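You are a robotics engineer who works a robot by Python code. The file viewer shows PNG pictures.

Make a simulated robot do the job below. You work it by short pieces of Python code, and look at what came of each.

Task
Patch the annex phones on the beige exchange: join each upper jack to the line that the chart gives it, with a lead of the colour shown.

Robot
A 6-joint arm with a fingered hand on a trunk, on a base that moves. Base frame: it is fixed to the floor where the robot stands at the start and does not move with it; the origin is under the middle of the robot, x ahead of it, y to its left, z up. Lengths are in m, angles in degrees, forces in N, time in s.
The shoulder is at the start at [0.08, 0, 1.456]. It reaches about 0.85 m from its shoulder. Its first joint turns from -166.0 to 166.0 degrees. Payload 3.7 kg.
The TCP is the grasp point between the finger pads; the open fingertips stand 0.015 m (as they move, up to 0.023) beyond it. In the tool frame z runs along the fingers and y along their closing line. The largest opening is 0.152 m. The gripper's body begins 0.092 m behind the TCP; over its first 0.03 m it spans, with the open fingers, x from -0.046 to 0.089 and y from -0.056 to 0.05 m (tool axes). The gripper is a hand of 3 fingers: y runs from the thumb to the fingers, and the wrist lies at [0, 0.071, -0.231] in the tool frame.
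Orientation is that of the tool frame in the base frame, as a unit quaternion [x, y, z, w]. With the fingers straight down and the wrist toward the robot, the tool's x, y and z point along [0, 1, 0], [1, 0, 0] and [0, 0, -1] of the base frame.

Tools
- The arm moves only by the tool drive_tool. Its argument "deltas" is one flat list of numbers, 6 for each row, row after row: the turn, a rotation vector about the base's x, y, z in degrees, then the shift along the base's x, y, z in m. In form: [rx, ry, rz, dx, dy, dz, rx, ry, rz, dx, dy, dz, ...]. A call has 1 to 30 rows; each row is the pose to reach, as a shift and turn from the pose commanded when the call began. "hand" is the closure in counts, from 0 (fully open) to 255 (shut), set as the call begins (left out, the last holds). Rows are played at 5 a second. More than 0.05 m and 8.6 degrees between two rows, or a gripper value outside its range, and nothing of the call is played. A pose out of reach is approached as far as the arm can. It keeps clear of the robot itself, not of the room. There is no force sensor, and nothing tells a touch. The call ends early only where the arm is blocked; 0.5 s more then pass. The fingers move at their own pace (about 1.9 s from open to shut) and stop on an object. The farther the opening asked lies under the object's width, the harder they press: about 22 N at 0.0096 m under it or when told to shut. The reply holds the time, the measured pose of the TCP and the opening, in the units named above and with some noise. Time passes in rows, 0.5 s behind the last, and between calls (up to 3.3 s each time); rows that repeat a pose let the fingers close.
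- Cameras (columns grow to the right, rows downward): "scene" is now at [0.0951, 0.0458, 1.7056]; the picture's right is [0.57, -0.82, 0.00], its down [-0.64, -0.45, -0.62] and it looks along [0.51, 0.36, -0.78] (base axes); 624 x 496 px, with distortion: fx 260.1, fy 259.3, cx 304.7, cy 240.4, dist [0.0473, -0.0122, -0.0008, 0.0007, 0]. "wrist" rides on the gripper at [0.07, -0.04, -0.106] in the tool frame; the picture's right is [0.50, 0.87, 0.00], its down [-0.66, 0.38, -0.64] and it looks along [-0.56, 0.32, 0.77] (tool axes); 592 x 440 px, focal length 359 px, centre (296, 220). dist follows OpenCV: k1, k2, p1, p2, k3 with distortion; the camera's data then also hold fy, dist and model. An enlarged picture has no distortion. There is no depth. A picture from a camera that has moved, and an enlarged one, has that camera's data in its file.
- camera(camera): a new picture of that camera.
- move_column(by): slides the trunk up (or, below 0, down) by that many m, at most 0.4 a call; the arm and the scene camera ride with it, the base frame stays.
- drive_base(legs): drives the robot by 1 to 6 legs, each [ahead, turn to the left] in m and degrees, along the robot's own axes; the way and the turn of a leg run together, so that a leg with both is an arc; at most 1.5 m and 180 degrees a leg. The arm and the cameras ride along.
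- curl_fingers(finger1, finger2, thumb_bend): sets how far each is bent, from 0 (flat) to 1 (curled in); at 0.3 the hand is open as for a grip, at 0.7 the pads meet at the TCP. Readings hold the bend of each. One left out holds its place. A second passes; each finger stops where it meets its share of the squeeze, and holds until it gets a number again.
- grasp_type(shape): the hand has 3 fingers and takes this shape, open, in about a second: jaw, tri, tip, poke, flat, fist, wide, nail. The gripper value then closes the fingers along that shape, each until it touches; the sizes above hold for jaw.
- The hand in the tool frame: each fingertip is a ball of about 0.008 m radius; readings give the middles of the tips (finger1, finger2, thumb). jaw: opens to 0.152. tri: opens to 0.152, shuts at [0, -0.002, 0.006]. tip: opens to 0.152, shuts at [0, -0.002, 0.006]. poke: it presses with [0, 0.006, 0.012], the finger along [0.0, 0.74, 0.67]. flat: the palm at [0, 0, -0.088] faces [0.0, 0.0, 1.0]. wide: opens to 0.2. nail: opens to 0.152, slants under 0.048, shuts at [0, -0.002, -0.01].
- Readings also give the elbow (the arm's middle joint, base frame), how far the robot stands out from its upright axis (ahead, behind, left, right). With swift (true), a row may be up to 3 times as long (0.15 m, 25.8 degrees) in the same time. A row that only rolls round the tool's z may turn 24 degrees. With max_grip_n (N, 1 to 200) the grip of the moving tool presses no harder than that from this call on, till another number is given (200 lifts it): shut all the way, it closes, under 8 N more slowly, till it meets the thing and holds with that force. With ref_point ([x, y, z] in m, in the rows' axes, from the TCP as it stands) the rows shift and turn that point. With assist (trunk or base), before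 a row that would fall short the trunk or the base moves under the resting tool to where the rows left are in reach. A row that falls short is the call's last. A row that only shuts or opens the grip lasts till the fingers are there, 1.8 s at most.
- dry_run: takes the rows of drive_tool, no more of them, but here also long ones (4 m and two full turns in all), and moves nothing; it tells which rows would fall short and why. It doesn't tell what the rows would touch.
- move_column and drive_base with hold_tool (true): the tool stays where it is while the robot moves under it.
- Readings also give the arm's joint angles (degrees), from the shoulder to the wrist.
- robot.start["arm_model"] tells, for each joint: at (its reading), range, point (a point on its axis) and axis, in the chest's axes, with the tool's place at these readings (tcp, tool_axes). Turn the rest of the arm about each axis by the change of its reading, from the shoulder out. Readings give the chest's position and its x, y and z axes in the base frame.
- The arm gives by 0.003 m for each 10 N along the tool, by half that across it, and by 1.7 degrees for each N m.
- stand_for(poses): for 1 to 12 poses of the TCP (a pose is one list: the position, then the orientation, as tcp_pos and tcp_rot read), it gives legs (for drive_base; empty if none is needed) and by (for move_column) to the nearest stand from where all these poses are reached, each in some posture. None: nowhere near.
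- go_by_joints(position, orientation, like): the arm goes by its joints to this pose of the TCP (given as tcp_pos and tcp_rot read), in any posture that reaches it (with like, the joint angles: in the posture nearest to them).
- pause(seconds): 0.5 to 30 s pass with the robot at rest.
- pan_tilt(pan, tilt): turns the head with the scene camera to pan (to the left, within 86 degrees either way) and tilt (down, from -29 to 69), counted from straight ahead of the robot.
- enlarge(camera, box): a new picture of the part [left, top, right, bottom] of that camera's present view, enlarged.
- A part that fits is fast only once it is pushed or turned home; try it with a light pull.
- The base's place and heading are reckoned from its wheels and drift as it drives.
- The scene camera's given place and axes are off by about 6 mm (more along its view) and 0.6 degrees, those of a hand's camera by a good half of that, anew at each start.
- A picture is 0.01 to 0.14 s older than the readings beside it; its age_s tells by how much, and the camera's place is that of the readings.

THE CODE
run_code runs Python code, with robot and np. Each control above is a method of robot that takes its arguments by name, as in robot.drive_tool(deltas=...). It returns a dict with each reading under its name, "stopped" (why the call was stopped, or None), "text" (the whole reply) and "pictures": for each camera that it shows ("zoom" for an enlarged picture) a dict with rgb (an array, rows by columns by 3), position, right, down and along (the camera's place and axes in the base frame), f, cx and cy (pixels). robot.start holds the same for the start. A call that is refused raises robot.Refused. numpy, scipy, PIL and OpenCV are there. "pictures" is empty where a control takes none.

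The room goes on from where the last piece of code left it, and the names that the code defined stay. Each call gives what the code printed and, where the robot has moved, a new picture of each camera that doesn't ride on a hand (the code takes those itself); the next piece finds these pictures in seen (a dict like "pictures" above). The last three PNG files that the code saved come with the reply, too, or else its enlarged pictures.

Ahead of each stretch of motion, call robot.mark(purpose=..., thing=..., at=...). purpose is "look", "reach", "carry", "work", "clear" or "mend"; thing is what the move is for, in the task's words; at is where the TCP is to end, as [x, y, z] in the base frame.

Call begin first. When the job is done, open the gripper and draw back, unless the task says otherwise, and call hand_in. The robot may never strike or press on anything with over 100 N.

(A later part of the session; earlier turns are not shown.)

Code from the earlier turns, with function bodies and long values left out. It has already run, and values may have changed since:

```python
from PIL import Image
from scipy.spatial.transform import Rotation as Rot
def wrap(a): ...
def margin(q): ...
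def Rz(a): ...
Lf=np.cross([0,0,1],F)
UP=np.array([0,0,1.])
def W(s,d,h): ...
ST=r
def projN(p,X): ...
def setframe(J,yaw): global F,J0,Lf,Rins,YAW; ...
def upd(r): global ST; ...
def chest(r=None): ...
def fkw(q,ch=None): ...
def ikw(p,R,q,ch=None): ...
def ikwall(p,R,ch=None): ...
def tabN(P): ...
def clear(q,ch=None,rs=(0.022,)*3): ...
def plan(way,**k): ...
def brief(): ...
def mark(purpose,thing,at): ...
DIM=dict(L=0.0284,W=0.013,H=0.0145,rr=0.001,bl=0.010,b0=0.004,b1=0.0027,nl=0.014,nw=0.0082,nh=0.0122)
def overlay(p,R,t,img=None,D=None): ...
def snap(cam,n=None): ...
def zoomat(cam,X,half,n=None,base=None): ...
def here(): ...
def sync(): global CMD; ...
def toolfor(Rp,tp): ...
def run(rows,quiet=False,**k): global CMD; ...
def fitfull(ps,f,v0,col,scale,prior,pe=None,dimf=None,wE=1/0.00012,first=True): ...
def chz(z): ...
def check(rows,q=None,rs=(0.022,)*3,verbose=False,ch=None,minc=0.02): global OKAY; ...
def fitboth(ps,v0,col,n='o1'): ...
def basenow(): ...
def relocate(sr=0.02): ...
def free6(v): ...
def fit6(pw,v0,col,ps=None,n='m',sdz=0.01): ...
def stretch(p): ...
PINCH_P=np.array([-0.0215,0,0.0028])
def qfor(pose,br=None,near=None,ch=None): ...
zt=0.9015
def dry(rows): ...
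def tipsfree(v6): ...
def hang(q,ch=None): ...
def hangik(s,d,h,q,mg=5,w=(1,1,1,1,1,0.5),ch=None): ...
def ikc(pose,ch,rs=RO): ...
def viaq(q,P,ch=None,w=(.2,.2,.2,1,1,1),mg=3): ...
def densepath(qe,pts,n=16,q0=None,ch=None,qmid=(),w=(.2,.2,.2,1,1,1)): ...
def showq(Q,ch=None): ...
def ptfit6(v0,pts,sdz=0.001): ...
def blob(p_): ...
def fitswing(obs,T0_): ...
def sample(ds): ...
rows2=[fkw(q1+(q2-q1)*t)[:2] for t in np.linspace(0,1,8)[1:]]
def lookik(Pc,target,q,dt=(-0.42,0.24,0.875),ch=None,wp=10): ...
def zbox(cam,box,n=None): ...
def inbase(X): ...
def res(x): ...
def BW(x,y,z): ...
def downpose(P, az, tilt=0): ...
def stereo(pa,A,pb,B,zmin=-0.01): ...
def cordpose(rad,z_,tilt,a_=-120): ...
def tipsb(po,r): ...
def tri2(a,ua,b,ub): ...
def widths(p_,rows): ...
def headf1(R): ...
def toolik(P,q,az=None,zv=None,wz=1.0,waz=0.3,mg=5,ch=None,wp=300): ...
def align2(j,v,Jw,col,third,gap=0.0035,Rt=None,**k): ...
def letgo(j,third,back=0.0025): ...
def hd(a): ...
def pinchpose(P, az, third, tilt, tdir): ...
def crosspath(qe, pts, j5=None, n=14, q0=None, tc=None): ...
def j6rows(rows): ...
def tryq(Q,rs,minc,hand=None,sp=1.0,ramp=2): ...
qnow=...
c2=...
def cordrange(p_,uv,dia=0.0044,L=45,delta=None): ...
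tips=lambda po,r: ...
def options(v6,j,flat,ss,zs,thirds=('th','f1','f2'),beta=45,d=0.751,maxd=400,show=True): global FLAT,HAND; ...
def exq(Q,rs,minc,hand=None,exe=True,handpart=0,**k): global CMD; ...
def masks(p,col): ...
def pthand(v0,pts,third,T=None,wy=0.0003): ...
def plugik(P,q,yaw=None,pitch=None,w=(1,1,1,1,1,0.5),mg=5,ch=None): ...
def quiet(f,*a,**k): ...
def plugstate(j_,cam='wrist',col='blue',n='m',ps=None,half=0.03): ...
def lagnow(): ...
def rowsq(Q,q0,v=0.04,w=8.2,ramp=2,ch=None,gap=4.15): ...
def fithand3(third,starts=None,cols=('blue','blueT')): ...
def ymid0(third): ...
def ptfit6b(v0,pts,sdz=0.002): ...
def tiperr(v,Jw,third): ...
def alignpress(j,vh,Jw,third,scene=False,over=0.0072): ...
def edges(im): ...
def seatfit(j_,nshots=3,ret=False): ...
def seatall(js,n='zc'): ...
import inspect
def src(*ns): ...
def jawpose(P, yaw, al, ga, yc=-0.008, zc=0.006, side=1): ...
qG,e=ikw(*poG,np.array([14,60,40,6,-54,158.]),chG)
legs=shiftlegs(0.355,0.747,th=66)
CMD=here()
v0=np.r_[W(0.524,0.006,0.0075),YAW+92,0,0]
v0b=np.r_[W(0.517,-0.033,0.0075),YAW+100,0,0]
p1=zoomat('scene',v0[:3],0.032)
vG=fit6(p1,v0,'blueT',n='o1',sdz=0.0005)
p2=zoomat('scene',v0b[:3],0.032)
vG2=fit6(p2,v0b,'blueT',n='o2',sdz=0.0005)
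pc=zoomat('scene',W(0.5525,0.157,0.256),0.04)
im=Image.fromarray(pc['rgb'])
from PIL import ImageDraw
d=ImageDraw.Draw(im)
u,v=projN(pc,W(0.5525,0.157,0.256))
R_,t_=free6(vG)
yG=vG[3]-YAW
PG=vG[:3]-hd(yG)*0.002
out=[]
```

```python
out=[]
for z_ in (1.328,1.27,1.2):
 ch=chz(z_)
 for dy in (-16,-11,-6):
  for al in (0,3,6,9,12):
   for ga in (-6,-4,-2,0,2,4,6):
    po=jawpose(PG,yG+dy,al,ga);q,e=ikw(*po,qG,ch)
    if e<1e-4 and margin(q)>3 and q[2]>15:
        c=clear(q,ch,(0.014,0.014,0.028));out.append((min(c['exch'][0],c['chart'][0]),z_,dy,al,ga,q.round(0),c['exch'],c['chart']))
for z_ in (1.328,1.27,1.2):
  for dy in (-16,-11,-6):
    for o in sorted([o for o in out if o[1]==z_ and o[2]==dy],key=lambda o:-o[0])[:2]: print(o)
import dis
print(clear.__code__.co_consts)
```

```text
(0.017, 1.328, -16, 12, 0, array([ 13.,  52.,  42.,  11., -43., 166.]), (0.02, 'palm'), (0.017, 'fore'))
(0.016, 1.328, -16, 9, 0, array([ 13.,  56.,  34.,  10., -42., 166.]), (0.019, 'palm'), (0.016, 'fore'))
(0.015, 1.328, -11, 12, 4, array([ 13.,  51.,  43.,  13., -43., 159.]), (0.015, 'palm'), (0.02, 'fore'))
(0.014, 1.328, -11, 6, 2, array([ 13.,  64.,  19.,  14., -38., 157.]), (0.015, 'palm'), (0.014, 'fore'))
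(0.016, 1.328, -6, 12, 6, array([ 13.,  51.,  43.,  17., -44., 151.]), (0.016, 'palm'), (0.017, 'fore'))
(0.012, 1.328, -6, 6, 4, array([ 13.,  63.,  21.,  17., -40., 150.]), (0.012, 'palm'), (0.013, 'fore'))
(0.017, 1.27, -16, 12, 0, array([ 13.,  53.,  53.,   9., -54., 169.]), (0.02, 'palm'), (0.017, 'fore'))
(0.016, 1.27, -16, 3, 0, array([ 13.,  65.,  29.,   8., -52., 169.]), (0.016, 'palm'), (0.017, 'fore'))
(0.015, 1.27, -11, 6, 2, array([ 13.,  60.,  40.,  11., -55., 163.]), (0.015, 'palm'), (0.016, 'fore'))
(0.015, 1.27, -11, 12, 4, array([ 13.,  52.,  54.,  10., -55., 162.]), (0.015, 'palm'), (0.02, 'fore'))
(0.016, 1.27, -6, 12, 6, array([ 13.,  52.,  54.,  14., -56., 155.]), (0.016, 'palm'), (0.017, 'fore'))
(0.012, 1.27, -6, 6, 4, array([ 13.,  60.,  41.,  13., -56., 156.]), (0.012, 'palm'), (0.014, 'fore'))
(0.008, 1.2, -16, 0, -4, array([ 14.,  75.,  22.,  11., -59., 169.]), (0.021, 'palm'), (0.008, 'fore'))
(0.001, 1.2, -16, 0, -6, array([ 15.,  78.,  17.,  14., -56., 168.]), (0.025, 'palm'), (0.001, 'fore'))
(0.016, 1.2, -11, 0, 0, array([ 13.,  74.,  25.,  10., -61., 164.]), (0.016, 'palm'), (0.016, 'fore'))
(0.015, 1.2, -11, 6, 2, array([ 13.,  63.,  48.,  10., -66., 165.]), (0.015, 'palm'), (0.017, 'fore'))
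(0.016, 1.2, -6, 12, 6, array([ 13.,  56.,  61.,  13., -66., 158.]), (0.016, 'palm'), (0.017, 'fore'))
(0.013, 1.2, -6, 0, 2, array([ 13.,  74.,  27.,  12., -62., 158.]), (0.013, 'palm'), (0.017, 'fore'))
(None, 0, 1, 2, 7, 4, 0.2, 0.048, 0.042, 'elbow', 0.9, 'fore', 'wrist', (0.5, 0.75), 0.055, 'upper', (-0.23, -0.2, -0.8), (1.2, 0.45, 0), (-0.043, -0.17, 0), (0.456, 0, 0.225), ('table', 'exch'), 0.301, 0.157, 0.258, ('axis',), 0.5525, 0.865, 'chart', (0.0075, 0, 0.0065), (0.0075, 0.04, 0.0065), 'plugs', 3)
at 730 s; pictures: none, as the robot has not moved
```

```python
RJ=(0.014,0.014,0.031)
def jawG(v,dy=-11,al=9,ga=2.5,yc=-0.012,back=0.002,side=1):
    y=v[3]-YAW;P=v[:3]-hd(y)*back;P[2]=zt+0.01;p_,R_=jawpose(P,y+dy,al,ga,yc=yc,side=side)
    tp=np.array([[0.011,0.0064,0.0053],[-0.011,0.0064,0.0053]]);low=min((p_+R_@x)[2] for x in tp)-zt-0.008
    return p_-UP*low,R_
gG=jawG(vG);qg,e=ikw(*gG,qG);print(qg.round(0),e,clear(qg,None,RJ))
pre=(gG[0]+UP*0.04+hd(-90)*0.002,gG[1]);qp,e=ikw(*pre,qg);print(qp.round(0),e,clear(qp,None,RJ),tabN(pre[0]))
sync()
Q=densepath(qp,[(0.50,0.085,0.25),(0.528,0.045,0.17),(0.528,0.012,0.095)],n=16)
qr=exq(Q,RJ,0.012,exe=False,v=0.03)
for q in qr: print(q.round(0),tabN(fkw(q)[0]).round(3),{k:v for k,v in clear(q,None,RJ).items() if v[0]<0.06})
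```

```text
[ 13.  54.  38.  13. -44. 159.] 4.382213794220432e-08 {'table': (-0.002, 'tip'), 'exch': (0.017, 'palm'), 'chart': (0.015, 'fore'), 'plugs': (0.043, 'palm')}
[ 14.  54.  47.  12. -53. 161.] 6.160954874511578e-07 {'table': (0.038, 'tip'), 'exch': (0.019, 'palm'), 'chart': (0.015, 'wrist'), 'plugs': (0.046, 'palm')} [0.5209 0.0171 0.0547]
sync [0. 0. 0.] [0. 0. 0.]
OK [] rows 13 ikerr 0.0000 margin 11 (12, 5) maxstep 12 q_end [ 14.  54.  47.  12. -53. 161.] {'table': (0.038, 'tip', 12), 'exch': (0.015, 'palm', 10), 'chart': (0.015, 'wrist', 12), 'plugs': (0.044, 'palm', 10)}
parts [13]
[  1.  37. 123.   0. -79. 140.] [0.448 0.104 0.296] {}
[  3.  36. 121.   1. -77. 142.] [0.465 0.1   0.286] {}
[  6.  36. 117.   2. -75. 144.] [0.485 0.093 0.269] {'chart': (0.056, 'fing')}
[  8.  37. 112.   3. -73. 145.] [0.501 0.084 0.249] {'chart': (0.04, 'fing')}
[  9.  37. 107.   4. -71. 147.] [0.512 0.073 0.226] {'exch': (0.055, 'fing'), 'chart': (0.035, 'fing')}
[ 10.  39. 100.   5. -69. 149.] [0.521 0.061 0.203] {'exch': (0.046, 'fing'), 'chart': (0.04, 'palm')}
[ 11.  41.  93.   5. -67. 150.] [0.527 0.05  0.179] {'exch': (0.038, 'fing'), 'chart': (0.038, 'palm')}
[ 12.  43.  84.   6. -65. 152.] [0.529 0.037 0.155] {'exch': (0.039, 'fing'), 'chart': (0.045, 'palm')}
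[ 12.  47.  74.   7. -63. 153.] [0.529 0.025 0.131] {'exch': (0.024, 'palm'), 'chart': (0.05, 'flange'), 'plugs': (0.056, 'fing')}
[ 12.  51.  62.   8. -60. 155.] [0.529 0.014 0.106] {'exch': (0.017, 'palm'), 'chart': (0.041, 'wrist'), 'plugs': (0.05, 'palm')}
[ 13.  53.  53.  10. -56. 158.] [0.526 0.013 0.079] {'exch': (0.015, 'palm'), 'chart': (0.027, 'wrist'), 'plugs': (0.044, 'palm')}
[ 13.  54.  48.  11. -53. 160.] [0.522 0.015 0.059] {'table': (0.042, 'tip'), 'exch': (0.017, 'palm'), 'chart': (0.017, 'wrist'), 'plugs': (0.045, 'palm')}
[ 14.  54.  47.  12. -53. 161.] [0.521 0.017 0.055] {'table': (0.038, 'tip'), 'exch': (0.019, 'palm'), 'chart': (0.015, 'wrist'), 'plugs': (0.046, 'palm')}
at 730 s; pictures: none, as the robot has not moved
```

```python
q=qnow();p_,R_,ps=fkw(q);pw_=zoomat('scene',ps[4]-UP*0.02,0.11);im=Image.fromarray(pw_['rgb']);d=ImageDraw.Draw(im)
lat=-Lf@np.eye(3);lat=Rz(basenow()[2]-q[0])[:,1]*-1
for X in (ps[4],ps[4]*0.5+ps[3]*0.5):
    for k in range(-5,6):
        u,v=projN(pw_,X+lat*k*0.01);d.line([u,v-5,u,v+5],fill='red' if k else 'yellow')
im=im.resize((1248,992));im.save('z0.png')
```

```text
at 730 s; pictures: z0.png
```

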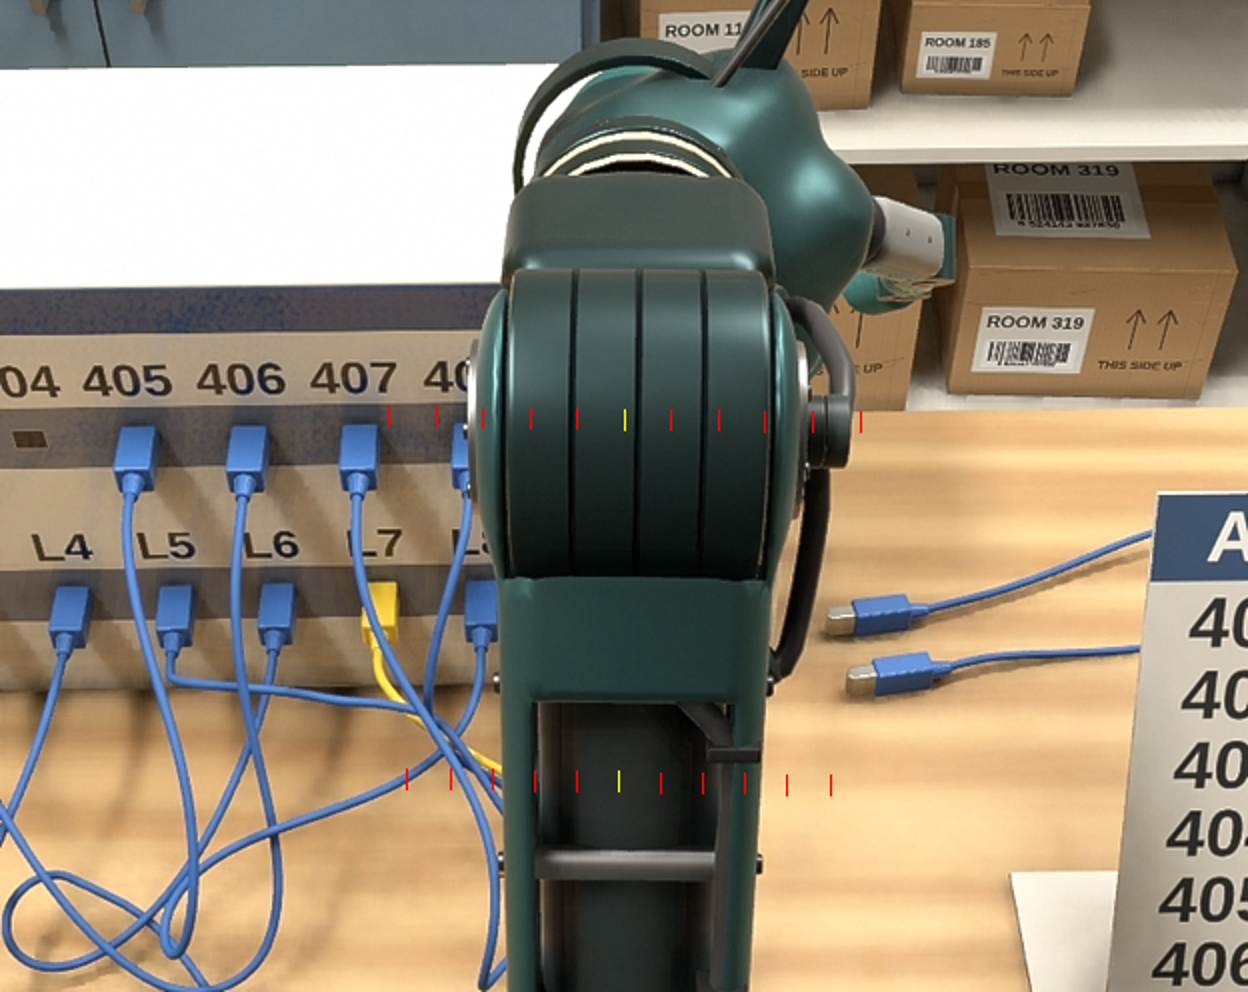

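```python
gG=jawG(vG,dy=-13,al=9,ga=4);qg,e=ikw(*gG,qG);print(qg.round(0),e,clear(qg,None,RJ))
pre=(gG[0]+UP*0.04+hd(-90)*0.001,gG[1]);qp,e=ikw(*pre,qg);print(qp.round(0),e,clear(qp,None,RJ),tabN(pre[0]))
Q=densepath(qp,[(0.497,0.08,0.25),(0.524,0.045,0.175),(0.527,0.02,0.105)],n=16)
mark('reach','blue lead for 404 and L2',gG[0])
exq(Q,RJ,0.011,v=0.028,ramp=3)
upd(robot.curl_fingers(finger1=0.675,finger2=0.675,thumb_bend=0.58));brief();print(ST['fingertips'])
pw=zoomat('wrist',vG[:3],0.04,'z0');v=fit6(pw,vG,'blueT',n='o1',sdz=0.001)
zoomat('scene',W(0.53,0.1,0.2),0.13,'z1')
```

```text
[ 12.  54.  39.   8. -44. 163.] 5.614756144802636e-08 {'table': (-0.002, 'tip'), 'exch': (0.014, 'palm'), 'chart': (0.024, 'fore'), 'plugs': (0.038, 'palm')}
[ 13.  54.  48.   8. -53. 165.] 4.4122238292586274e-07 {'table': (0.038, 'tip'), 'exch': (0.014, 'palm'), 'chart': (0.024, 'wrist'), 'plugs': (0.041, 'palm')} [0.5194 0.0171 0.055 ]
OK [] rows 14 ikerr 0.0000 margin 7 (13, 5) maxstep 9 q_end [ 13.  54.  48.   8. -53. 165.] {'table': (0.038, 'tip', 13), 'exch': (0.014, 'palm', 13), 'chart': (0.024, 'wrist', 12), 'plugs': (0.041, 'palm', 11)}
parts [14]
t 733.2 stop None tcp(s,d,h) [520.5  21.   59.8] err(s,d,h) [1.1 3.9 4.8] rot err [-0.11  0.01 -0.12] q [ 12.6  53.8  48.5   7.4 -53.7 164.9] chest z 1.328 w 0.0158 r [13.5 19.8 21.3] bend [0.67, 0.64, 0.64]
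sync [1.1 2.2 2.7] [-0.13 -0.17  0.02]
t 734.0 stop None tcp(s,d,h) [520.3  20.8  59.5] err(s,d,h) [-0.2  1.5  1.9] rot err [-0.06  0.09  0.02] q [ 12.6  53.8  48.6   7.4 -53.7 164.9] chest z 1.328 w 0.0261 r [13.5 13.7 33.1] bend [0.67, 0.67, 0.58]
[[0.0118, 0.0065, 0.0052], [-0.0117, 0.0072, 0.0057], [0.0002, -0.0331, 0.0065]]
centre [519.1   1.6   7.8] yaw 98.0 pitch -0.0 roll -6.7 rms 0.257
lowest body, nose mm -0.3 1.6
at 734 s; pictures: scene, z0.png, o1.png, z1.png
```

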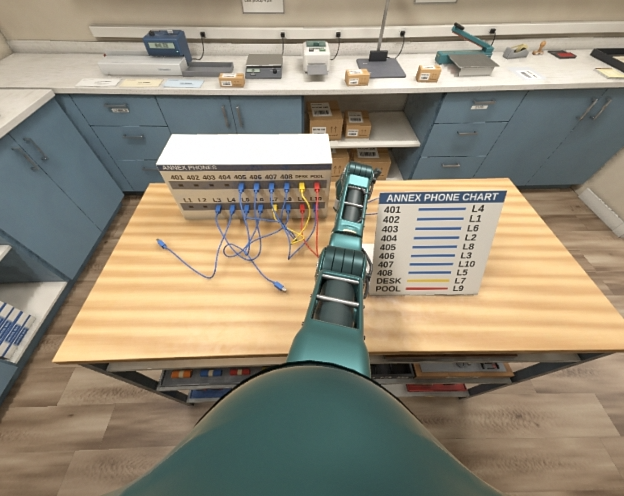

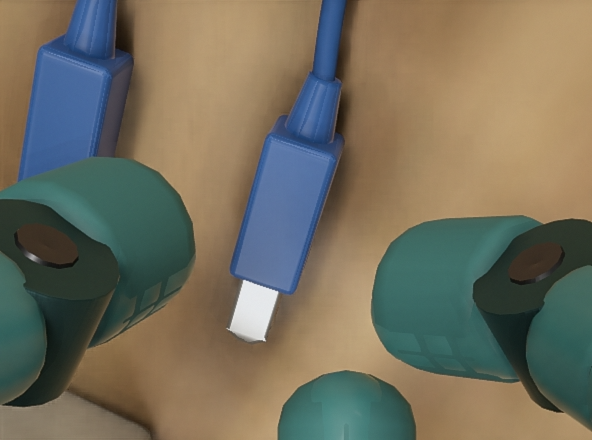

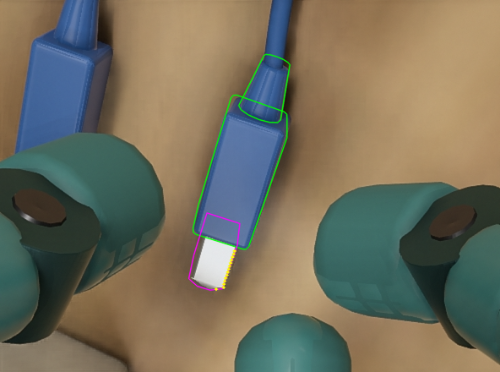

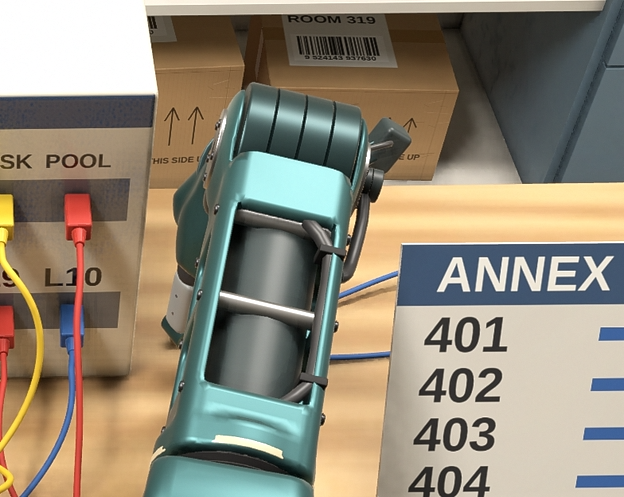

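```python
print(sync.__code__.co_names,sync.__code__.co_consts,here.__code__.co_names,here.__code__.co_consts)
print([lagnow() for i in range(4)]);print(tabN(fkw(qnow())[0]),tabN(here()[0]),tabN(CMD[0]))
```

```text
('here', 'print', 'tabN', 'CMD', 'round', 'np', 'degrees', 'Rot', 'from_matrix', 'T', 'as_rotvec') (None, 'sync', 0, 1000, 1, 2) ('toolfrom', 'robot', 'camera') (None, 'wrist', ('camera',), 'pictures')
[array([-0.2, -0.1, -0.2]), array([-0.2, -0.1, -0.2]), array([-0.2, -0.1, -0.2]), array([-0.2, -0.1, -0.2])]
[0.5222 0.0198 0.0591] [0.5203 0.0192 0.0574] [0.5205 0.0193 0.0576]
at 734 s; pictures: none, as the robot has not moved
```

```python
vG=np.r_[W(0.519,0.002,0.0075),YAW+98.5,0,0]
gG=jawG(vG,dy=-11.5,al=9,ga=4);rows=plan([(gG[0]+UP*0.0005,gG[1])],v=0.012,ramp=1.5);check(rows,rs=RJ,minc=-0.003);assert OKAY and dry(rows)
run(rows);print(lagnow());pw=zoomat('wrist',vG[:3],0.034,'z0');v=fit6(pw,vG,'blueT',n='o1',sdz=0.001);tipsfree(v)
```

```text
OK [] rows 6 ikerr 0.0000 margin 7 (0, 5) maxstep 3 q_end [ 12.  56.  35.   9. -42. 163.] {'table': (-0.001, 'tip', 5), 'exch': (0.014, 'palm', 4), 'chart': (0.021, 'wrist', 1), 'plugs': (0.04, 'palm', 2)}
t 735.7 stop None tcp(s,d,h) [520.3  14.4  15.4] err(s,d,h) [ 0.3 -0.  -0.1] rot err [0.03 0.03 0.01] q [ 12.5  56.3  33.9   9.3 -41.9 162.6] chest z 1.328 w 0.0261 r [13.5 12.8 33.1] bend [0.67, 0.68, 0.58]
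[-0.7 -0.7  0.1]
centre [519.8   1.2   9.8] yaw 99.1 pitch 2.7 roll -0.8 rms 0.245
lowest body, nose mm 1.6 2.8
tips [[-22.0, 20.4, 0.4], [0.2, 15.8, -1.1], [-18.8, -20.6, 4.1]] h [np.float64(10.2), np.float64(7.8), np.float64(14.3)]
at 736 s; pictures: scene, z0.png, o1.png
```

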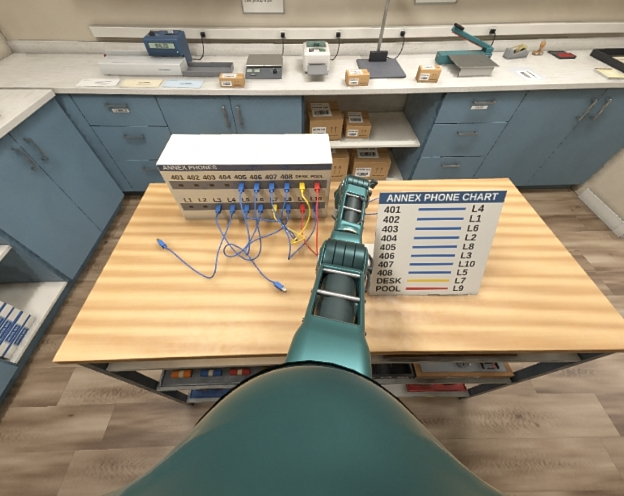

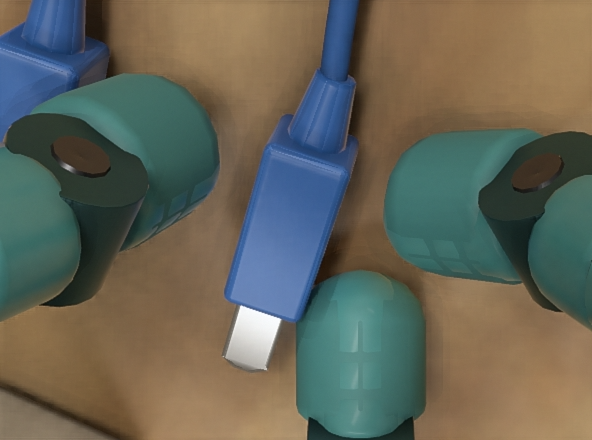

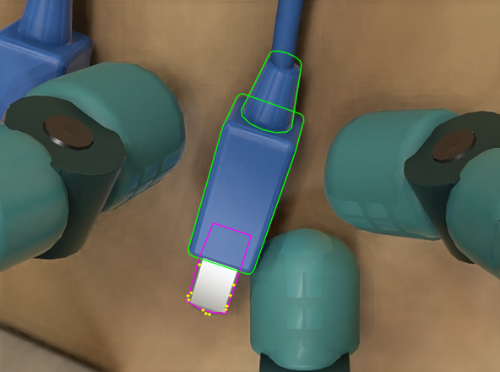

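```python
upd(robot.curl_fingers(finger1=0.70,finger2=0.70,thumb_bend=0.68));brief();print(ST['fingertips'])
v1=v.copy();v1[:3]=W(0.5195,0.003,0.009);v1[3]=YAW+88
pw=zoomat('wrist',v1[:3],0.034,'z0');v=fit6(pw,v1,'blueT',n='o1',sdz=0.002);tipsfree(v)
```

```text
t 737.0 stop None tcp(s,d,h) [521.3  14.1  15.6] err(s,d,h) [ 1.2 -0.4  0.1] rot err [0.03 0.03 0.01] q [ 12.5  56.3  34.1   9.2 -41.9 162.6] chest z 1.3279 w 0.0101 r [ 9.3 10.1 19.3] bend [0.69, 0.69, 0.67]
[[0.0081, 0.0045, 0.0059], [-0.0091, 0.0043, 0.0073], [0.0001, -0.0193, 0.0091]]
centre [520.2   5.6   9.5] yaw 87.5 pitch 1.5 roll -3.4 rms 0.222
lowest body, nose mm 1.4 2.9
tips [[-21.6, 12.3, 2.2], [-4.4, 11.8, 0.1], [-13.8, -11.8, 1.0]] h [np.float64(11.2), np.float64(8.6), np.float64(11.1)]
at 737 s; pictures: scene, z0.png, o1.png
```

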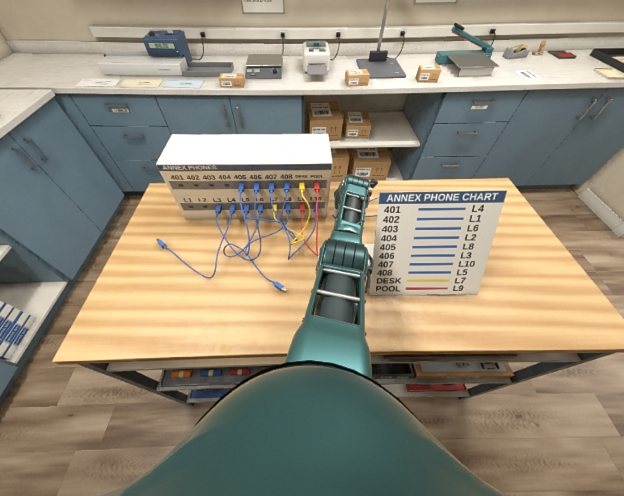

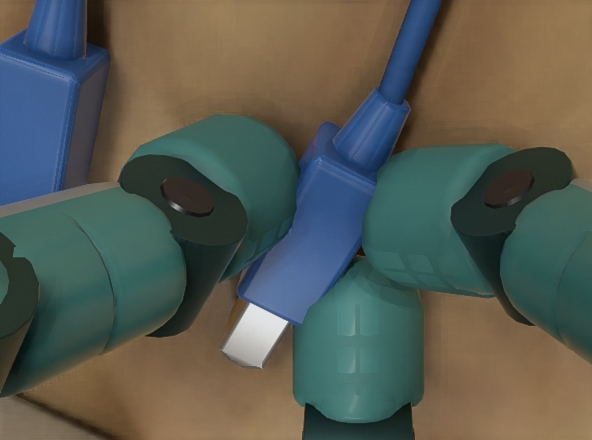

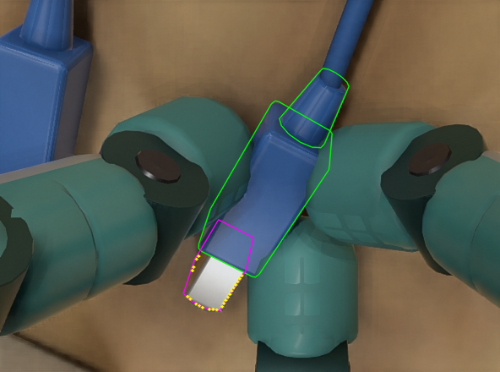

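```python
T=here();R_,t_=free6(v);HAND=(T[1].T@(t_-T[0]),T[1].T@R_);HJ=HAND;print(HAND[0],HAND[1].round(2))
RS=(0.0095,0.010,0.0195)
def best(s,d,yaw,j,flat,thirds,ss=(0.087,),zs=(1.328,)):
    v6=np.r_[W(s,d,0.00625 if flat else 0.0075),YAW+yaw,0,-90 if flat else 0];o=options(v6,j,flat,ss,zs,thirds,show=False)
    return min(o,key=lambda x:x[5]) if o else None
for s,d in ((-0.15,0.18),(-0.1,0.25),(-0.03,0.3)):
    for yaw in (20,50,80,110):
        o=best(s,d,yaw,(0,2),False,('th',));o2=best(s,d,yaw,(0,2),True,('th','f1','f2'))
        print('L2',s,d,yaw,None if o is None else (o[3].round(0),int(o[5])),'flat',None if o2 is None else (o2[0],int(o2[5])))
print(o[4].round(0) if o else '')
for s,d in ((0.1,0.35),(0.2,0.35)):
    for yaw in (-70,-100,-130,-160):
        o=best(s,d,yaw,(1,4),False,('th','f1','f2'));o2=best(s,d,yaw,(1,4),True,('th','f1','f2'))
        print('U4',s,d,yaw,None if o is None else (o[0],o[3].round(0),o[4].round(0),int(o[5])),'flat',None if o2 is None else (o2[0],int(o2[5])))
HAND=HJ
```

```text
[-0.0136 -0.0074  0.0083] [[-1.    0.01  0.04]
 [ 0.    1.   -0.1 ]
 [-0.04 -0.1  -0.99]]
L2 -0.15 0.18 20 (array([ -30.,    6.,  102.,  -24.,  -24., -157.]), 88) flat ('f2', 7)
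L2 -0.15 0.18 50 (array([ -11.,   10.,   95., -115.,   44.,  -61.]), 170) flat ('f1', 55)
L2 -0.15 0.18 80 (array([ -3.,  28.,  68.,  84., -78.,  97.]), 190) flat ('f2', 129)
L2 -0.15 0.18 110 None flat ('f2', 188)
L2 -0.1 0.25 20 (array([-28.,  -9., 117., 162.,  25.,  17.]), 95) flat ('th', 8)
L2 -0.1 0.25 50 (array([  -4.,   -2.,  111., -113.,   51.,  -61.]), 175) flat ('f2', 61)
L2 -0.1 0.25 80 (array([  4.,  15.,  89.,  84., -86., 104.]), 204) flat ('f2', 130)
L2 -0.1 0.25 110 (array([   2.,   38.,   51.,   84., -112.,   86.]), 212) flat ('f2', 178)
L2 -0.03 0.3 20 (array([-14., -21., 127.,  15., -22., 165.]), 244) flat ('f2', 22)
L2 -0.03 0.3 50 (array([ 12., -10., 118.,  75., -66., 113.]), 185) flat ('f2', 78)
L2 -0.03 0.3 80 (array([ 16.,   9.,  97.,  87., -98., 106.]), 221) flat ('f2', 142)
L2 -0.03 0.3 110 None flat ('f2', 181)

U4 0.1 0.35 -70 ('f1', array([-25.,  -5., 131., -21., -91., 134.]), array([-16.,  37.,  70., -55., -91.,  34.]), 134) flat ('f1', 160)
U4 0.1 0.35 -100 ('f1', array([ -26.,    8.,  116.,  -36., -102.,  158.]), array([-16.,  37.,  70., -55., -91.,  34.]), 152) flat ('f1', 188)
U4 0.1 0.35 -130 None flat None
U4 0.1 0.35 -160 None flat None
U4 0.2 0.35 -70 ('f1', array([ -0.,  -9., 135.,  -6., -86., 115.]), array([-16.,  37.,  70., -55., -91.,  34.]), 134) flat ('f1', 131)
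U4 0.2 0.35 -100 ('f1', array([ -8.,   3., 122., -28., -95., 144.]), array([-16.,  37.,  70., -55., -91.,  34.]), 140) flat ('f1', 173)
U4 0.2 0.35 -130 ('f1', array([  -6.,   15.,  105.,  -40., -104.,  166.]), array([-16.,  37.,  70., -55., -91.,  34.]), 160) flat ('f1', 198)
U4 0.2 0.35 -160 None flat None
at 737 s; pictures: none, as the robot has not moved
```

```python
q0=ikw(*CMD,qnow())[0]
q1=ikw(CMD[0]+UP*0.04+hd(180)*0.002,CMD[1],q0)[0]
q2=viaq(np.array([12,48,70,7,-60,160.]),W(0.525,0.025,0.13));q3=viaq(np.array([10,42,90,5,-62,160.]),W(0.515,0.035,0.24),w=(.05,.05,.05,1,.5,1))
q4=viaq(np.array([8,30,100,3,-50,160.]),W(0.48,0.05,0.40),w=(.05,.05,.05,1,.5,1));q5=viaq(np.array([6,15,100,0,-50,160.]),W(0.44,0.11,0.56),w=(.05,.05,.05,1,.5,1))
def rep(q,ch=None):
    p,R,ps=fkw(q,ch);xa=(R@HAND[1])[:,0]
    print(np.round(q).astype(int),'tcp',tabN(p).round(3),'hang',tabN(hang(q,ch)).round(2),'tilt %.0f yaw %.0f pitch %.0f'%(np.degrees(np.arccos(-R[2,2])),wrap(np.degrees(np.arctan2(xa[1],xa[0]))-YAW),-np.degrees(np.arcsin(xa[2]))),'elb',tabN(ps[2]).round(2),'wr',tabN(ps[4]).round(2),{k:v[0] for k,v in clear(q,ch,RS).items() if v[0]<0.05})
for q in (q0,q1,q2,q3,q4,q5): rep(q)
qr=exq([q1,q2,q3,q4,q5],RS,0.011,exe=False,v=0.032,ramp=3)
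```

```text
[ 12  56  34   9 -42 163] tcp [0.52  0.014 0.015] hang [ 0.59  0.01 -0.45] tilt 10 yaw 88 pitch 2 elb [0.43 0.37 0.27] wr [0.5  0.12 0.23] {'table': -0.001, 'exch': 0.014, 'chart': 0.022, 'plugs': 0.04}
[ 12  55  46   8 -52 165] tcp [0.52  0.016 0.055] hang [ 0.59  0.01 -0.41] tilt 10 yaw 88 pitch 2 elb [0.43 0.38 0.26] wr [0.5  0.12 0.27] {'table': 0.039, 'exch': 0.015, 'chart': 0.023, 'plugs': 0.042}
[ 12  46  75   7 -60 160] tcp [0.525 0.025 0.13 ] hang [ 0.59  0.01 -0.33] tilt 23 yaw 90 pitch 9 elb [0.42 0.41 0.21] wr [0.48 0.17 0.32] {'exch': 0.029, 'chart': 0.042}
[ 11  42  98   5 -62 160] tcp [0.515 0.035 0.24 ] hang [ 0.58  0.03 -0.21] tilt 40 yaw 87 pitch 14 elb [0.42 0.42 0.2 ] wr [0.46 0.23 0.37] {}
[  7  42 115   3 -50 160] tcp [0.48 0.05 0.4 ] hang [ 0.54  0.05 -0.04] tilt 69 yaw 80 pitch 17 elb [0.4  0.42 0.19] wr [0.42 0.28 0.42] {}
[  3  50 127   0 -50 160] tcp [0.44 0.11 0.56] hang [0.5  0.12 0.12] tilt 89 yaw 75 pitch 16 elb [0.38 0.38 0.23] wr [0.39 0.34 0.49] {}
OK [] rows 21 ikerr 0.0000 margin 7 (2, 5) maxstep 13 q_end [  3.  50. 127.   0. -50. 160.] {'table': (0.004, 'tip', 0), 'exch': (0.014, 'palm', 0), 'chart': (0.022, 'fore', 0), 'plugs': (0.04, 'palm', 0)}
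parts [21]
at 737 s; pictures: none, as the robot has not moved
```

```python
q4=viaq(np.array([8,30,100,3,-66,160.]),W(0.47,0.045,0.39),w=(.05,.05,.05,1,1,1));q5=viaq(np.array([6,15,100,0,-68,160.]),W(0.425,0.085,0.56),w=(.05,.05,.05,1,1,1))
for q in (q4,q5): rep(q)
mark('carry','blue lead for 404 and L2',fkw(q5)[0])
exq([q1,q2,q3,q4,q5],RS,0.011,v=0.03,ramp=4);print(ST['fingertips'])
zoomat('scene',W(0.55,0.05,0.2),0.33,'z1');snap('wrist','z0');
```

```text
[  6  49 111   3 -66 160] tcp [0.47  0.045 0.39 ] hang [ 0.53  0.04 -0.05] tilt 57 yaw 85 pitch 18 elb [0.4  0.39 0.23] wr [0.42 0.27 0.46] {}
[  1  61 120   0 -68 160] tcp [0.425 0.085 0.56 ] hang [0.49 0.08 0.12] tilt 75 yaw 81 pitch 18 elb [0.38 0.35 0.29] wr [0.38 0.32 0.55] {}
OK [] rows 23 ikerr 0.0000 margin 7 (2, 5) maxstep 14 q_end [  1.  61. 120.   0. -68. 160.] {'table': (0.003, 'tip', 0), 'exch': (0.014, 'palm', 0), 'chart': (0.022, 'fore', 0), 'plugs': (0.04, 'palm', 0)}
parts [23]
t 741.9 stop None tcp(s,d,h) [423.9  86.3 558.8] err(s,d,h) [-1.1  1.3 -1.2] rot err [0.06 0.45 0.03] q [  1.4  61.1 120.5   0.  -68.7 160.1] chest z 1.328 w 0.0098 r [ 9.4 10.1 18.4] bend [0.69, 0.69, 0.67]
sync [-1.2 -0.2 -1.4] [0.03 0.4  0.01]
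[[0.0082, 0.0046, 0.0062], [-0.0091, 0.0043, 0.0073], [0.0001, -0.0184, 0.008]]
at 742 s; pictures: scene, z1.png, z0.png
```

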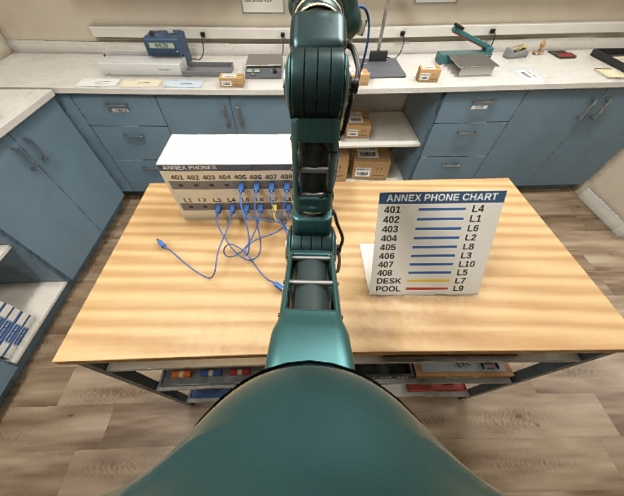

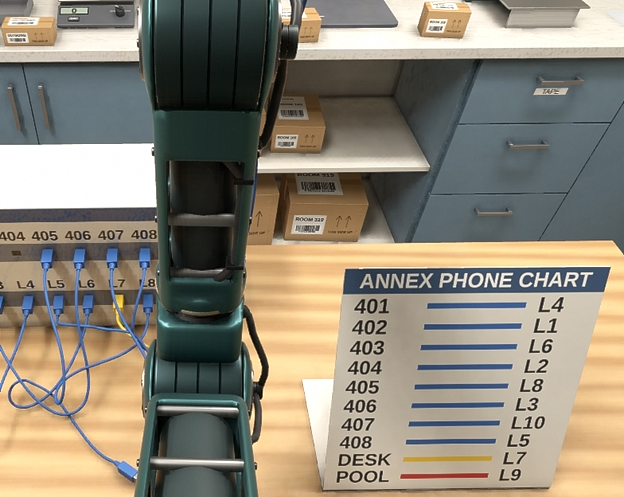

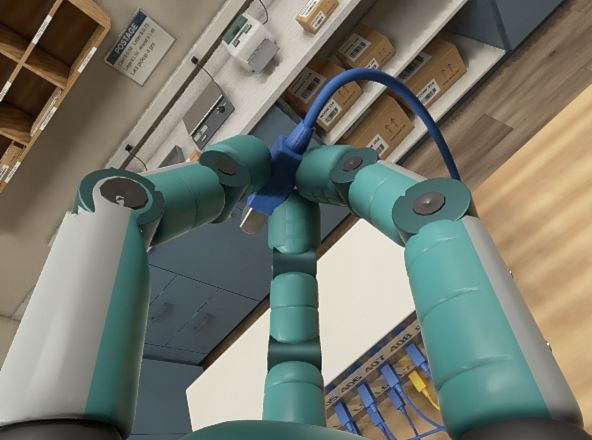

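```python
T=here();v0=np.r_[T[0]+T[1]@(HAND[0]-HAND[1][:,0]*DIM['L']/2),0,0,0]
def fitjaw(n='o1',col='blueT'):
    T=here();H0=HAND
    f=lambda v:(T[1]@H0[1]@Rot.from_euler('zyx',v[3:],degrees=True).as_matrix(),T[0]+T[1]@(H0[0]+H0[1]@v[:3]))
    R_,t_=f(np.zeros(6));pw=zoomat('wrist',t_-R_[:,0]*0.012,0.03)
    v,e,Es=fitfull([pw],f,np.zeros(6),col,[1e-3]*3+[2]*3,lambda v:np.array([v[1]/0.0003,v[3]/1.5,v[5]/4,v[2]/0.003])*2,first=True)
    Image.fromarray(overlay(stretch(pw) if np.median(pw['rgb'])<90 else pw,*f(v))).save(n+'.png');print('moved in hand',(v[:3]*1000).round(1),v[3:].round(1),'rms %.2f'%e);return v
vj=fitjaw(col='blue')
pe=toolfor(Rz(YAW-105),W(0.275,0.353,0.009));print(ikc(pe,chest()))
qE=qfor(pe,-1,near=np.array([-15,0,120,0,-70,50.]));rep(qE)
c1=hangik(0.37,0.15,0.16,np.array([-3,60,110,0,-85,140.]),w=(.1,.1,.1,2,1,1));rep(c1)
c2=hangik(0.13,0.18,0.15,np.array([-25,60,110,0,-95,110.]),w=(.1,.1,.1,2,1,1));rep(c2)
c3=hangik(-0.15,0.24,0.04,np.array([-50,60,110,0,-95,85.]),w=(.1,.1,.1,2,1,1));rep(c3)
```

```text
moved in hand [-2.9 -0.3  5.2] [ 1.2 -9.5 -0.1] rms 0.27
[]
Traceback (most recent call last):
  File "code425", line 10, in <module>
    qE=qfor(pe,-1,near=np.array([-15,0,120,0,-70,50.]));rep(qE)
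  File "code99", line 6, in qfor
    return min(S,key=lambda q:np.abs(q-near).sum())
ValueError: min() iterable argument is empty
at 745 s; pictures: o1.png
```

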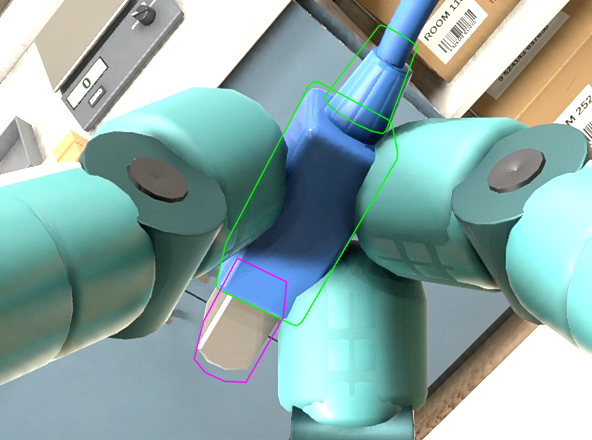

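```python
T=here();R_,t_=T[1]@HAND[1],T[0]+T[1]@HAND[0];pw=zoomat('wrist',t_-R_[:,0]*0.012,0.024)
im=Image.fromarray(overlay(pw,R_,t_)).resize((1184,880));im.save('o1.png');Image.fromarray(pw['rgb']).resize((1184,880)).save('z0.png')
for s,d in ((0.275,0.353),(0.25,0.34),(0.2,0.33)):
    for y in (-105,-125):
        print(s,d,y,ikc(toolfor(Rz(YAW+y),W(s,d,0.009)),chest()),[q.round(0) for q in ikwall(*toolfor(Rz(YAW+y),W(s,d,0.009)))])
```

```text
0.275 0.353 -105 [] [array([ -10.,   25.,   97.,   51., -156.,   64.]), array([ -10.,   25.,   97., -129.,  156., -116.])]
0.275 0.353 -125 [] [array([  -6.,   22.,  102.,   59., -146.,   83.]), array([  -6.,   22.,  102., -121.,  146.,  -97.])]
0.25 0.34 -105 [] [array([ -13.,   27.,   92.,   50., -153.,   64.]), array([ -13.,   27.,   92., -130.,  153., -116.])]
0.25 0.34 -125 [] [array([  -9.,   24.,   98.,   57., -143.,   83.]), array([  -9.,   24.,   98., -123.,  143.,  -97.])]
0.2 0.33 -105 [] [array([ -19.,   31.,   86.,   49., -147.,   67.]), array([ -19.,   31.,   86., -131.,  147., -113.])]
0.2 0.33 -125 [] [array([ -16.,   27.,   92.,   55., -137.,   85.]), array([ -16.,   27.,   92., -125.,  137.,  -95.])]
at 749 s; pictures: o1.png, z0.png
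```

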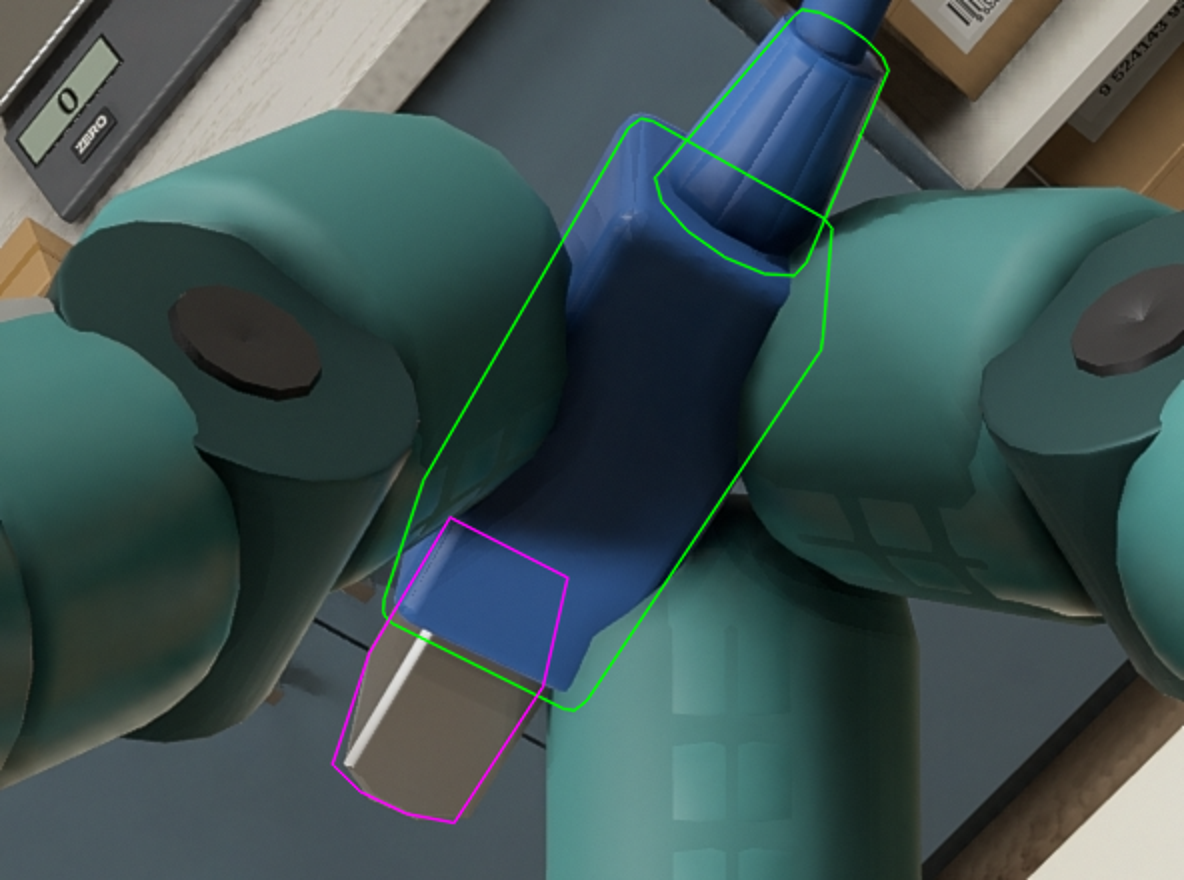

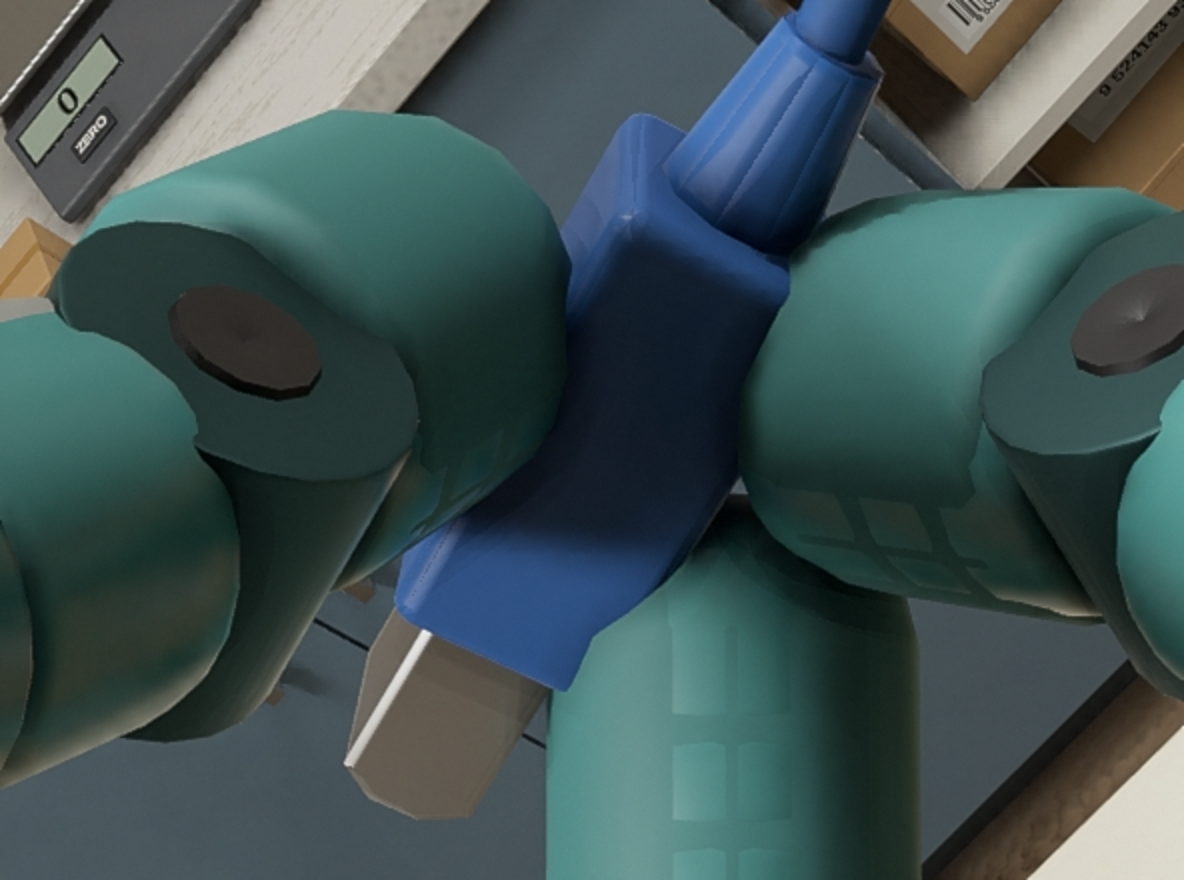

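```python
pe,Re=jawpose(W(0.255,0.345,0.017),-105,-55,0,yc=-0.0074,zc=0.009)
th_=pe+Re@np.array([0.0001,-0.0184,0.008]);pe=pe+UP*(zt+0.0088-th_[2])
print(ikc((pe,Re),chest()));qE=qfor((pe,Re),-1,near=np.array([-15,0,120,0,-100,50.]));rep(qE)
c1=hangik(0.37,0.15,0.16,np.array([-3,60,110,0,-80,145.]),w=(.1,.1,.1,2,1,1))
c2=hangik(0.13,0.18,0.15,np.array([-25,60,110,0,-90,115.]),w=(.1,.1,.1,2,1,1))
c3=hangik(-0.15,0.235,0.035,np.array([-50,60,110,0,-90,85.]),w=(.1,.1,.1,2,1,1))
for q in (c1,c2,c3): rep(q)
A0=np.array([-0.15,0.235]);E0=tabN(pe)[:2];u_=(E0-A0)/np.linalg.norm(E0-A0);print(np.linalg.norm(E0-A0))
LQ=[]
for t,h_,X in ((0.15,0.44,0.10),(0.35,0.35,0.175),(0.55,0.25,0.255),(0.75,0.14,0.345),(0.92,0.05,0.405)):
    LQ.append(viaq(c3+(qE-c3)*t,W(*(A0+u_*X),h_),w=(.05,.05,.05,1,1,1)));rep(LQ[-1])
LQ.append(qE)
qr=exq([c1,c2,c3],RS,0.03,exe=False,v=0.045,ramp=6.75)
rows2,qr2=rowsq(LQ,c3,v=0.034,ramp=3);check(rows2,q=c3,rs=RS,minc=0.0)
```

```text
[]
Traceback (most recent call last):
  File "code427", line 3, in <module>
    print(ikc((pe,Re),chest()));qE=qfor((pe,Re),-1,near=np.array([-15,0,120,0,-100,50.]));rep(qE)
                                   ~~~~^^^^^^^^^^^^^^^^^^^^^^^^^^^^^^^^^^^^^^^^^^^^^^^^^^
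  File "code99", line 6, in qfor
    return min(S,key=lambda q:np.abs(q-near).sum())
ValueError: min() iterable argument is empty
at 749 s; pictures: none, as the robot has not moved
```

```python
def relpose(s,d,yaw,al,ga=0):
    pe,Re=jawpose(W(s,d,0.012),yaw,al,ga,yc=-0.0074,zc=0.009)
    low=min((pe+Re@np.array(x))[2] for x in ST['fingertips']);return pe+UP*(zt+0.0088-low),Re
for z_ in (1.328,1.40,1.478):
  ch=chz(z_)
  for s,d in ((0.255,0.345),(0.17,0.33),(0.10,0.33)):
    for yaw in (-90,-110,-130):
        o=[]
        for al in (0,-15,-30,-45,-55):
            S=[q for q in ikwall(*relpose(s,d,yaw,al),ch) if q[4]<0]
            if S: q=S[0];o.append((al,int(margin(q)),int(q[2]),int(q[4]),int(q[5])))
        print(z_,s,d,yaw,o)
```

```text
1.328 0.255 0.345 -90 [(0, -45, 98, -160, 38), (-15, -40, 115, -155, 31), (-30, -30, 128, -145, 26), (-45, -14, 136, -129, 24), (-55, 0, 138, -114, 26)]
1.328 0.255 0.345 -110 [(0, -37, 101, -152, 67), (-15, -34, 116, -149, 60), (-30, -27, 126, -142, 52), (-45, -15, 132, -130, 50), (-55, -5, 132, -120, 52)]
1.328 0.255 0.345 -130 [(0, -28, 105, -143, 87), (-15, -27, 116, -142, 82), (-30, -23, 123, -138, 76), (-45, -15, 125, -130, 72), (-55, -9, 123, -124, 73)]
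1.328 0.17 0.33 -90 [(0, -36, 86, -151, 49), (-15, -33, 104, -148, 45), (-30, -26, 117, -141, 40), (-45, -13, 125, -128, 37), (-55, -1, 127, -116, 39)]
1.328 0.17 0.33 -110 [(0, -28, 91, -143, 73), (-15, -26, 105, -141, 69), (-30, -21, 114, -136, 64), (-45, -12, 119, -127, 61), (-55, -5, 119, -120, 62)]
1.328 0.17 0.33 -130 [(0, -18, 97, -133, 91), (-15, -19, 106, -134, 89), (-30, -16, 110, -131, 85), (-45, -11, 110, -126, 82), (-55, -7, 107, -122, 82)]
1.328 0.1 0.33 -90 [(0, -28, 76, -143, 54), (-15, -26, 94, -141, 53), (-30, -21, 107, -136, 48), (-45, -10, 115, -125, 46), (-55, -1, 117, -116, 47)]
1.328 0.1 0.33 -110 [(0, -20, 82, -135, 76), (-15, -19, 95, -134, 75), (-30, -16, 103, -131, 71), (-45, -9, 107, -124, 69), (-55, -3, 106, -118, 69)]
1.328 0.1 0.33 -130 [(0, -11, 89, -126, 94), (-15, -11, 96, -126, 94), (-30, -10, 99, -125, 91), (-45, -7, 97, -122, 90), (-55, -3, 93, -118, 90)]
1.4 0.255 0.345 -90 [(0, -32, 88, -147, 26), (-15, -26, 106, -141, 24), (-30, -14, 118, -129, 23), (-45, 3, 125, -111, 25), (-55, 17, 126, -97, 29)]
1.4 0.255 0.345 -110 [(0, -26, 91, -141, 51), (-15, -21, 106, -136, 49), (-30, -11, 116, -126, 48), (-45, 1, 121, -113, 51), (-55, 11, 120, -103, 56)]
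1.4 0.255 0.345 -130 [(0, -18, 96, -133, 71), (-15, -14, 107, -129, 71), (-30, -7, 113, -122, 71), (-45, 0, 114, -114, 74), (-55, 6, 111, -108, 78)]
1.4 0.17 0.33 -90 [(0, -24, 76, -139, 38), (-15, -20, 95, -135, 38), (-30, -11, 108, -126, 37), (-45, 2, 114, -112, 38), (-55, 14, 116, -100, 42)]
1.4 0.17 0.33 -110 [(0, -17, 81, -132, 60), (-15, -14, 95, -129, 60), (-30, -7, 105, -122, 60), (-45, 2, 108, -112, 62), (-55, 9, 107, -105, 66)]
1.4 0.17 0.33 -130 [(0, -9, 87, -124, 78), (-15, -6, 96, -121, 80), (-30, -2, 101, -117, 81), (-45, 2, 100, -112, 84), (-55, 6, 96, -108, 87)]
1.4 0.1 0.33 -90 [(0, -16, 64, -131, 44), (-15, -14, 85, -129, 46), (-30, -7, 98, -122, 46), (-45, 4, 105, -110, 47), (-55, 13, 106, -101, 51)]
1.4 0.1 0.33 -110 [(0, -9, 71, -124, 64), (-15, -7, 86, -122, 67), (-30, -2, 94, -117, 68), (-45, 4, 97, -110, 70), (-55, 10, 95, -104, 73)]
1.4 0.1 0.33 -130 [(0, -1, 78, -116, 83), (-15, 0, 87, -115, 86), (-30, 2, 89, -112, 88), (-45, 6, 87, -108, 91), (-55, 10, 82, -104, 94)]
1.478 0.255 0.345 -90 [(0, -16, 73, -131, 19), (-15, -10, 92, -125, 20), (-30, 2, 104, -112, 22), (-45, 20, 110, -94, 26), (-55, 34, 109, -80, 31)]
1.478 0.255 0.345 -110 [(0, -12, 76, -127, 40), (-15, -5, 93, -120, 42), (-30, 4, 103, -110, 46), (-45, 18, 106, -96, 53), (-55, 28, 104, -86, 60)]
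1.478 0.255 0.345 -130 [(0, -5, 81, -120, 59), (-15, 0, 93, -114, 63), (-30, 8, 100, -106, 68), (-45, 17, 99, -97, 76), (-55, 22, 96, -92, 83)]
1.478 0.17 0.33 -90 [(0, -8, 58, -123, 29), (-15, -4, 81, -119, 32), (-30, 5, 94, -109, 35), (-45, 19, 100, -95, 39), (-55, 31, 100, -83, 45)]
1.478 0.17 0.33 -110 [(0, -3, 64, -118, 49), (-15, 0, 81, -114, 53), (-30, 8, 91, -106, 57), (-45, 19, 94, -95, 64), (-55, 26, 92, -88, 70)]
1.478 0.17 0.33 -130 [(0, 3, 71, -111, 67), (-15, 7, 82, -107, 72), (-30, 13, 87, -101, 78), (-45, 19, 85, -95, 86), (-55, 23, 80, -91, 92)]
1.478 0.1 0.33 -90 [(0, 1, 42, -113, 34), (-15, 1, 69, -113, 40), (-30, 9, 84, -105, 43), (-45, 20, 90, -94, 49), (-55, 30, 90, -84, 54)]
1.478 0.1 0.33 -110 [(0, 5, 51, -109, 53), (-15, 7, 71, -107, 60), (-30, 13, 80, -101, 65), (-45, 21, 82, -93, 72), (-55, 27, 79, -87, 78)]
1.478 0.1 0.33 -130 [(0, 11, 61, -103, 71), (-15, 14, 72, -100, 79), (-30, 18, 75, -96, 85), (-45, 23, 70, -91, 93), (-55, 26, 63, -88, 99)]
at 749 s; pictures: none, as the robot has not moved
```

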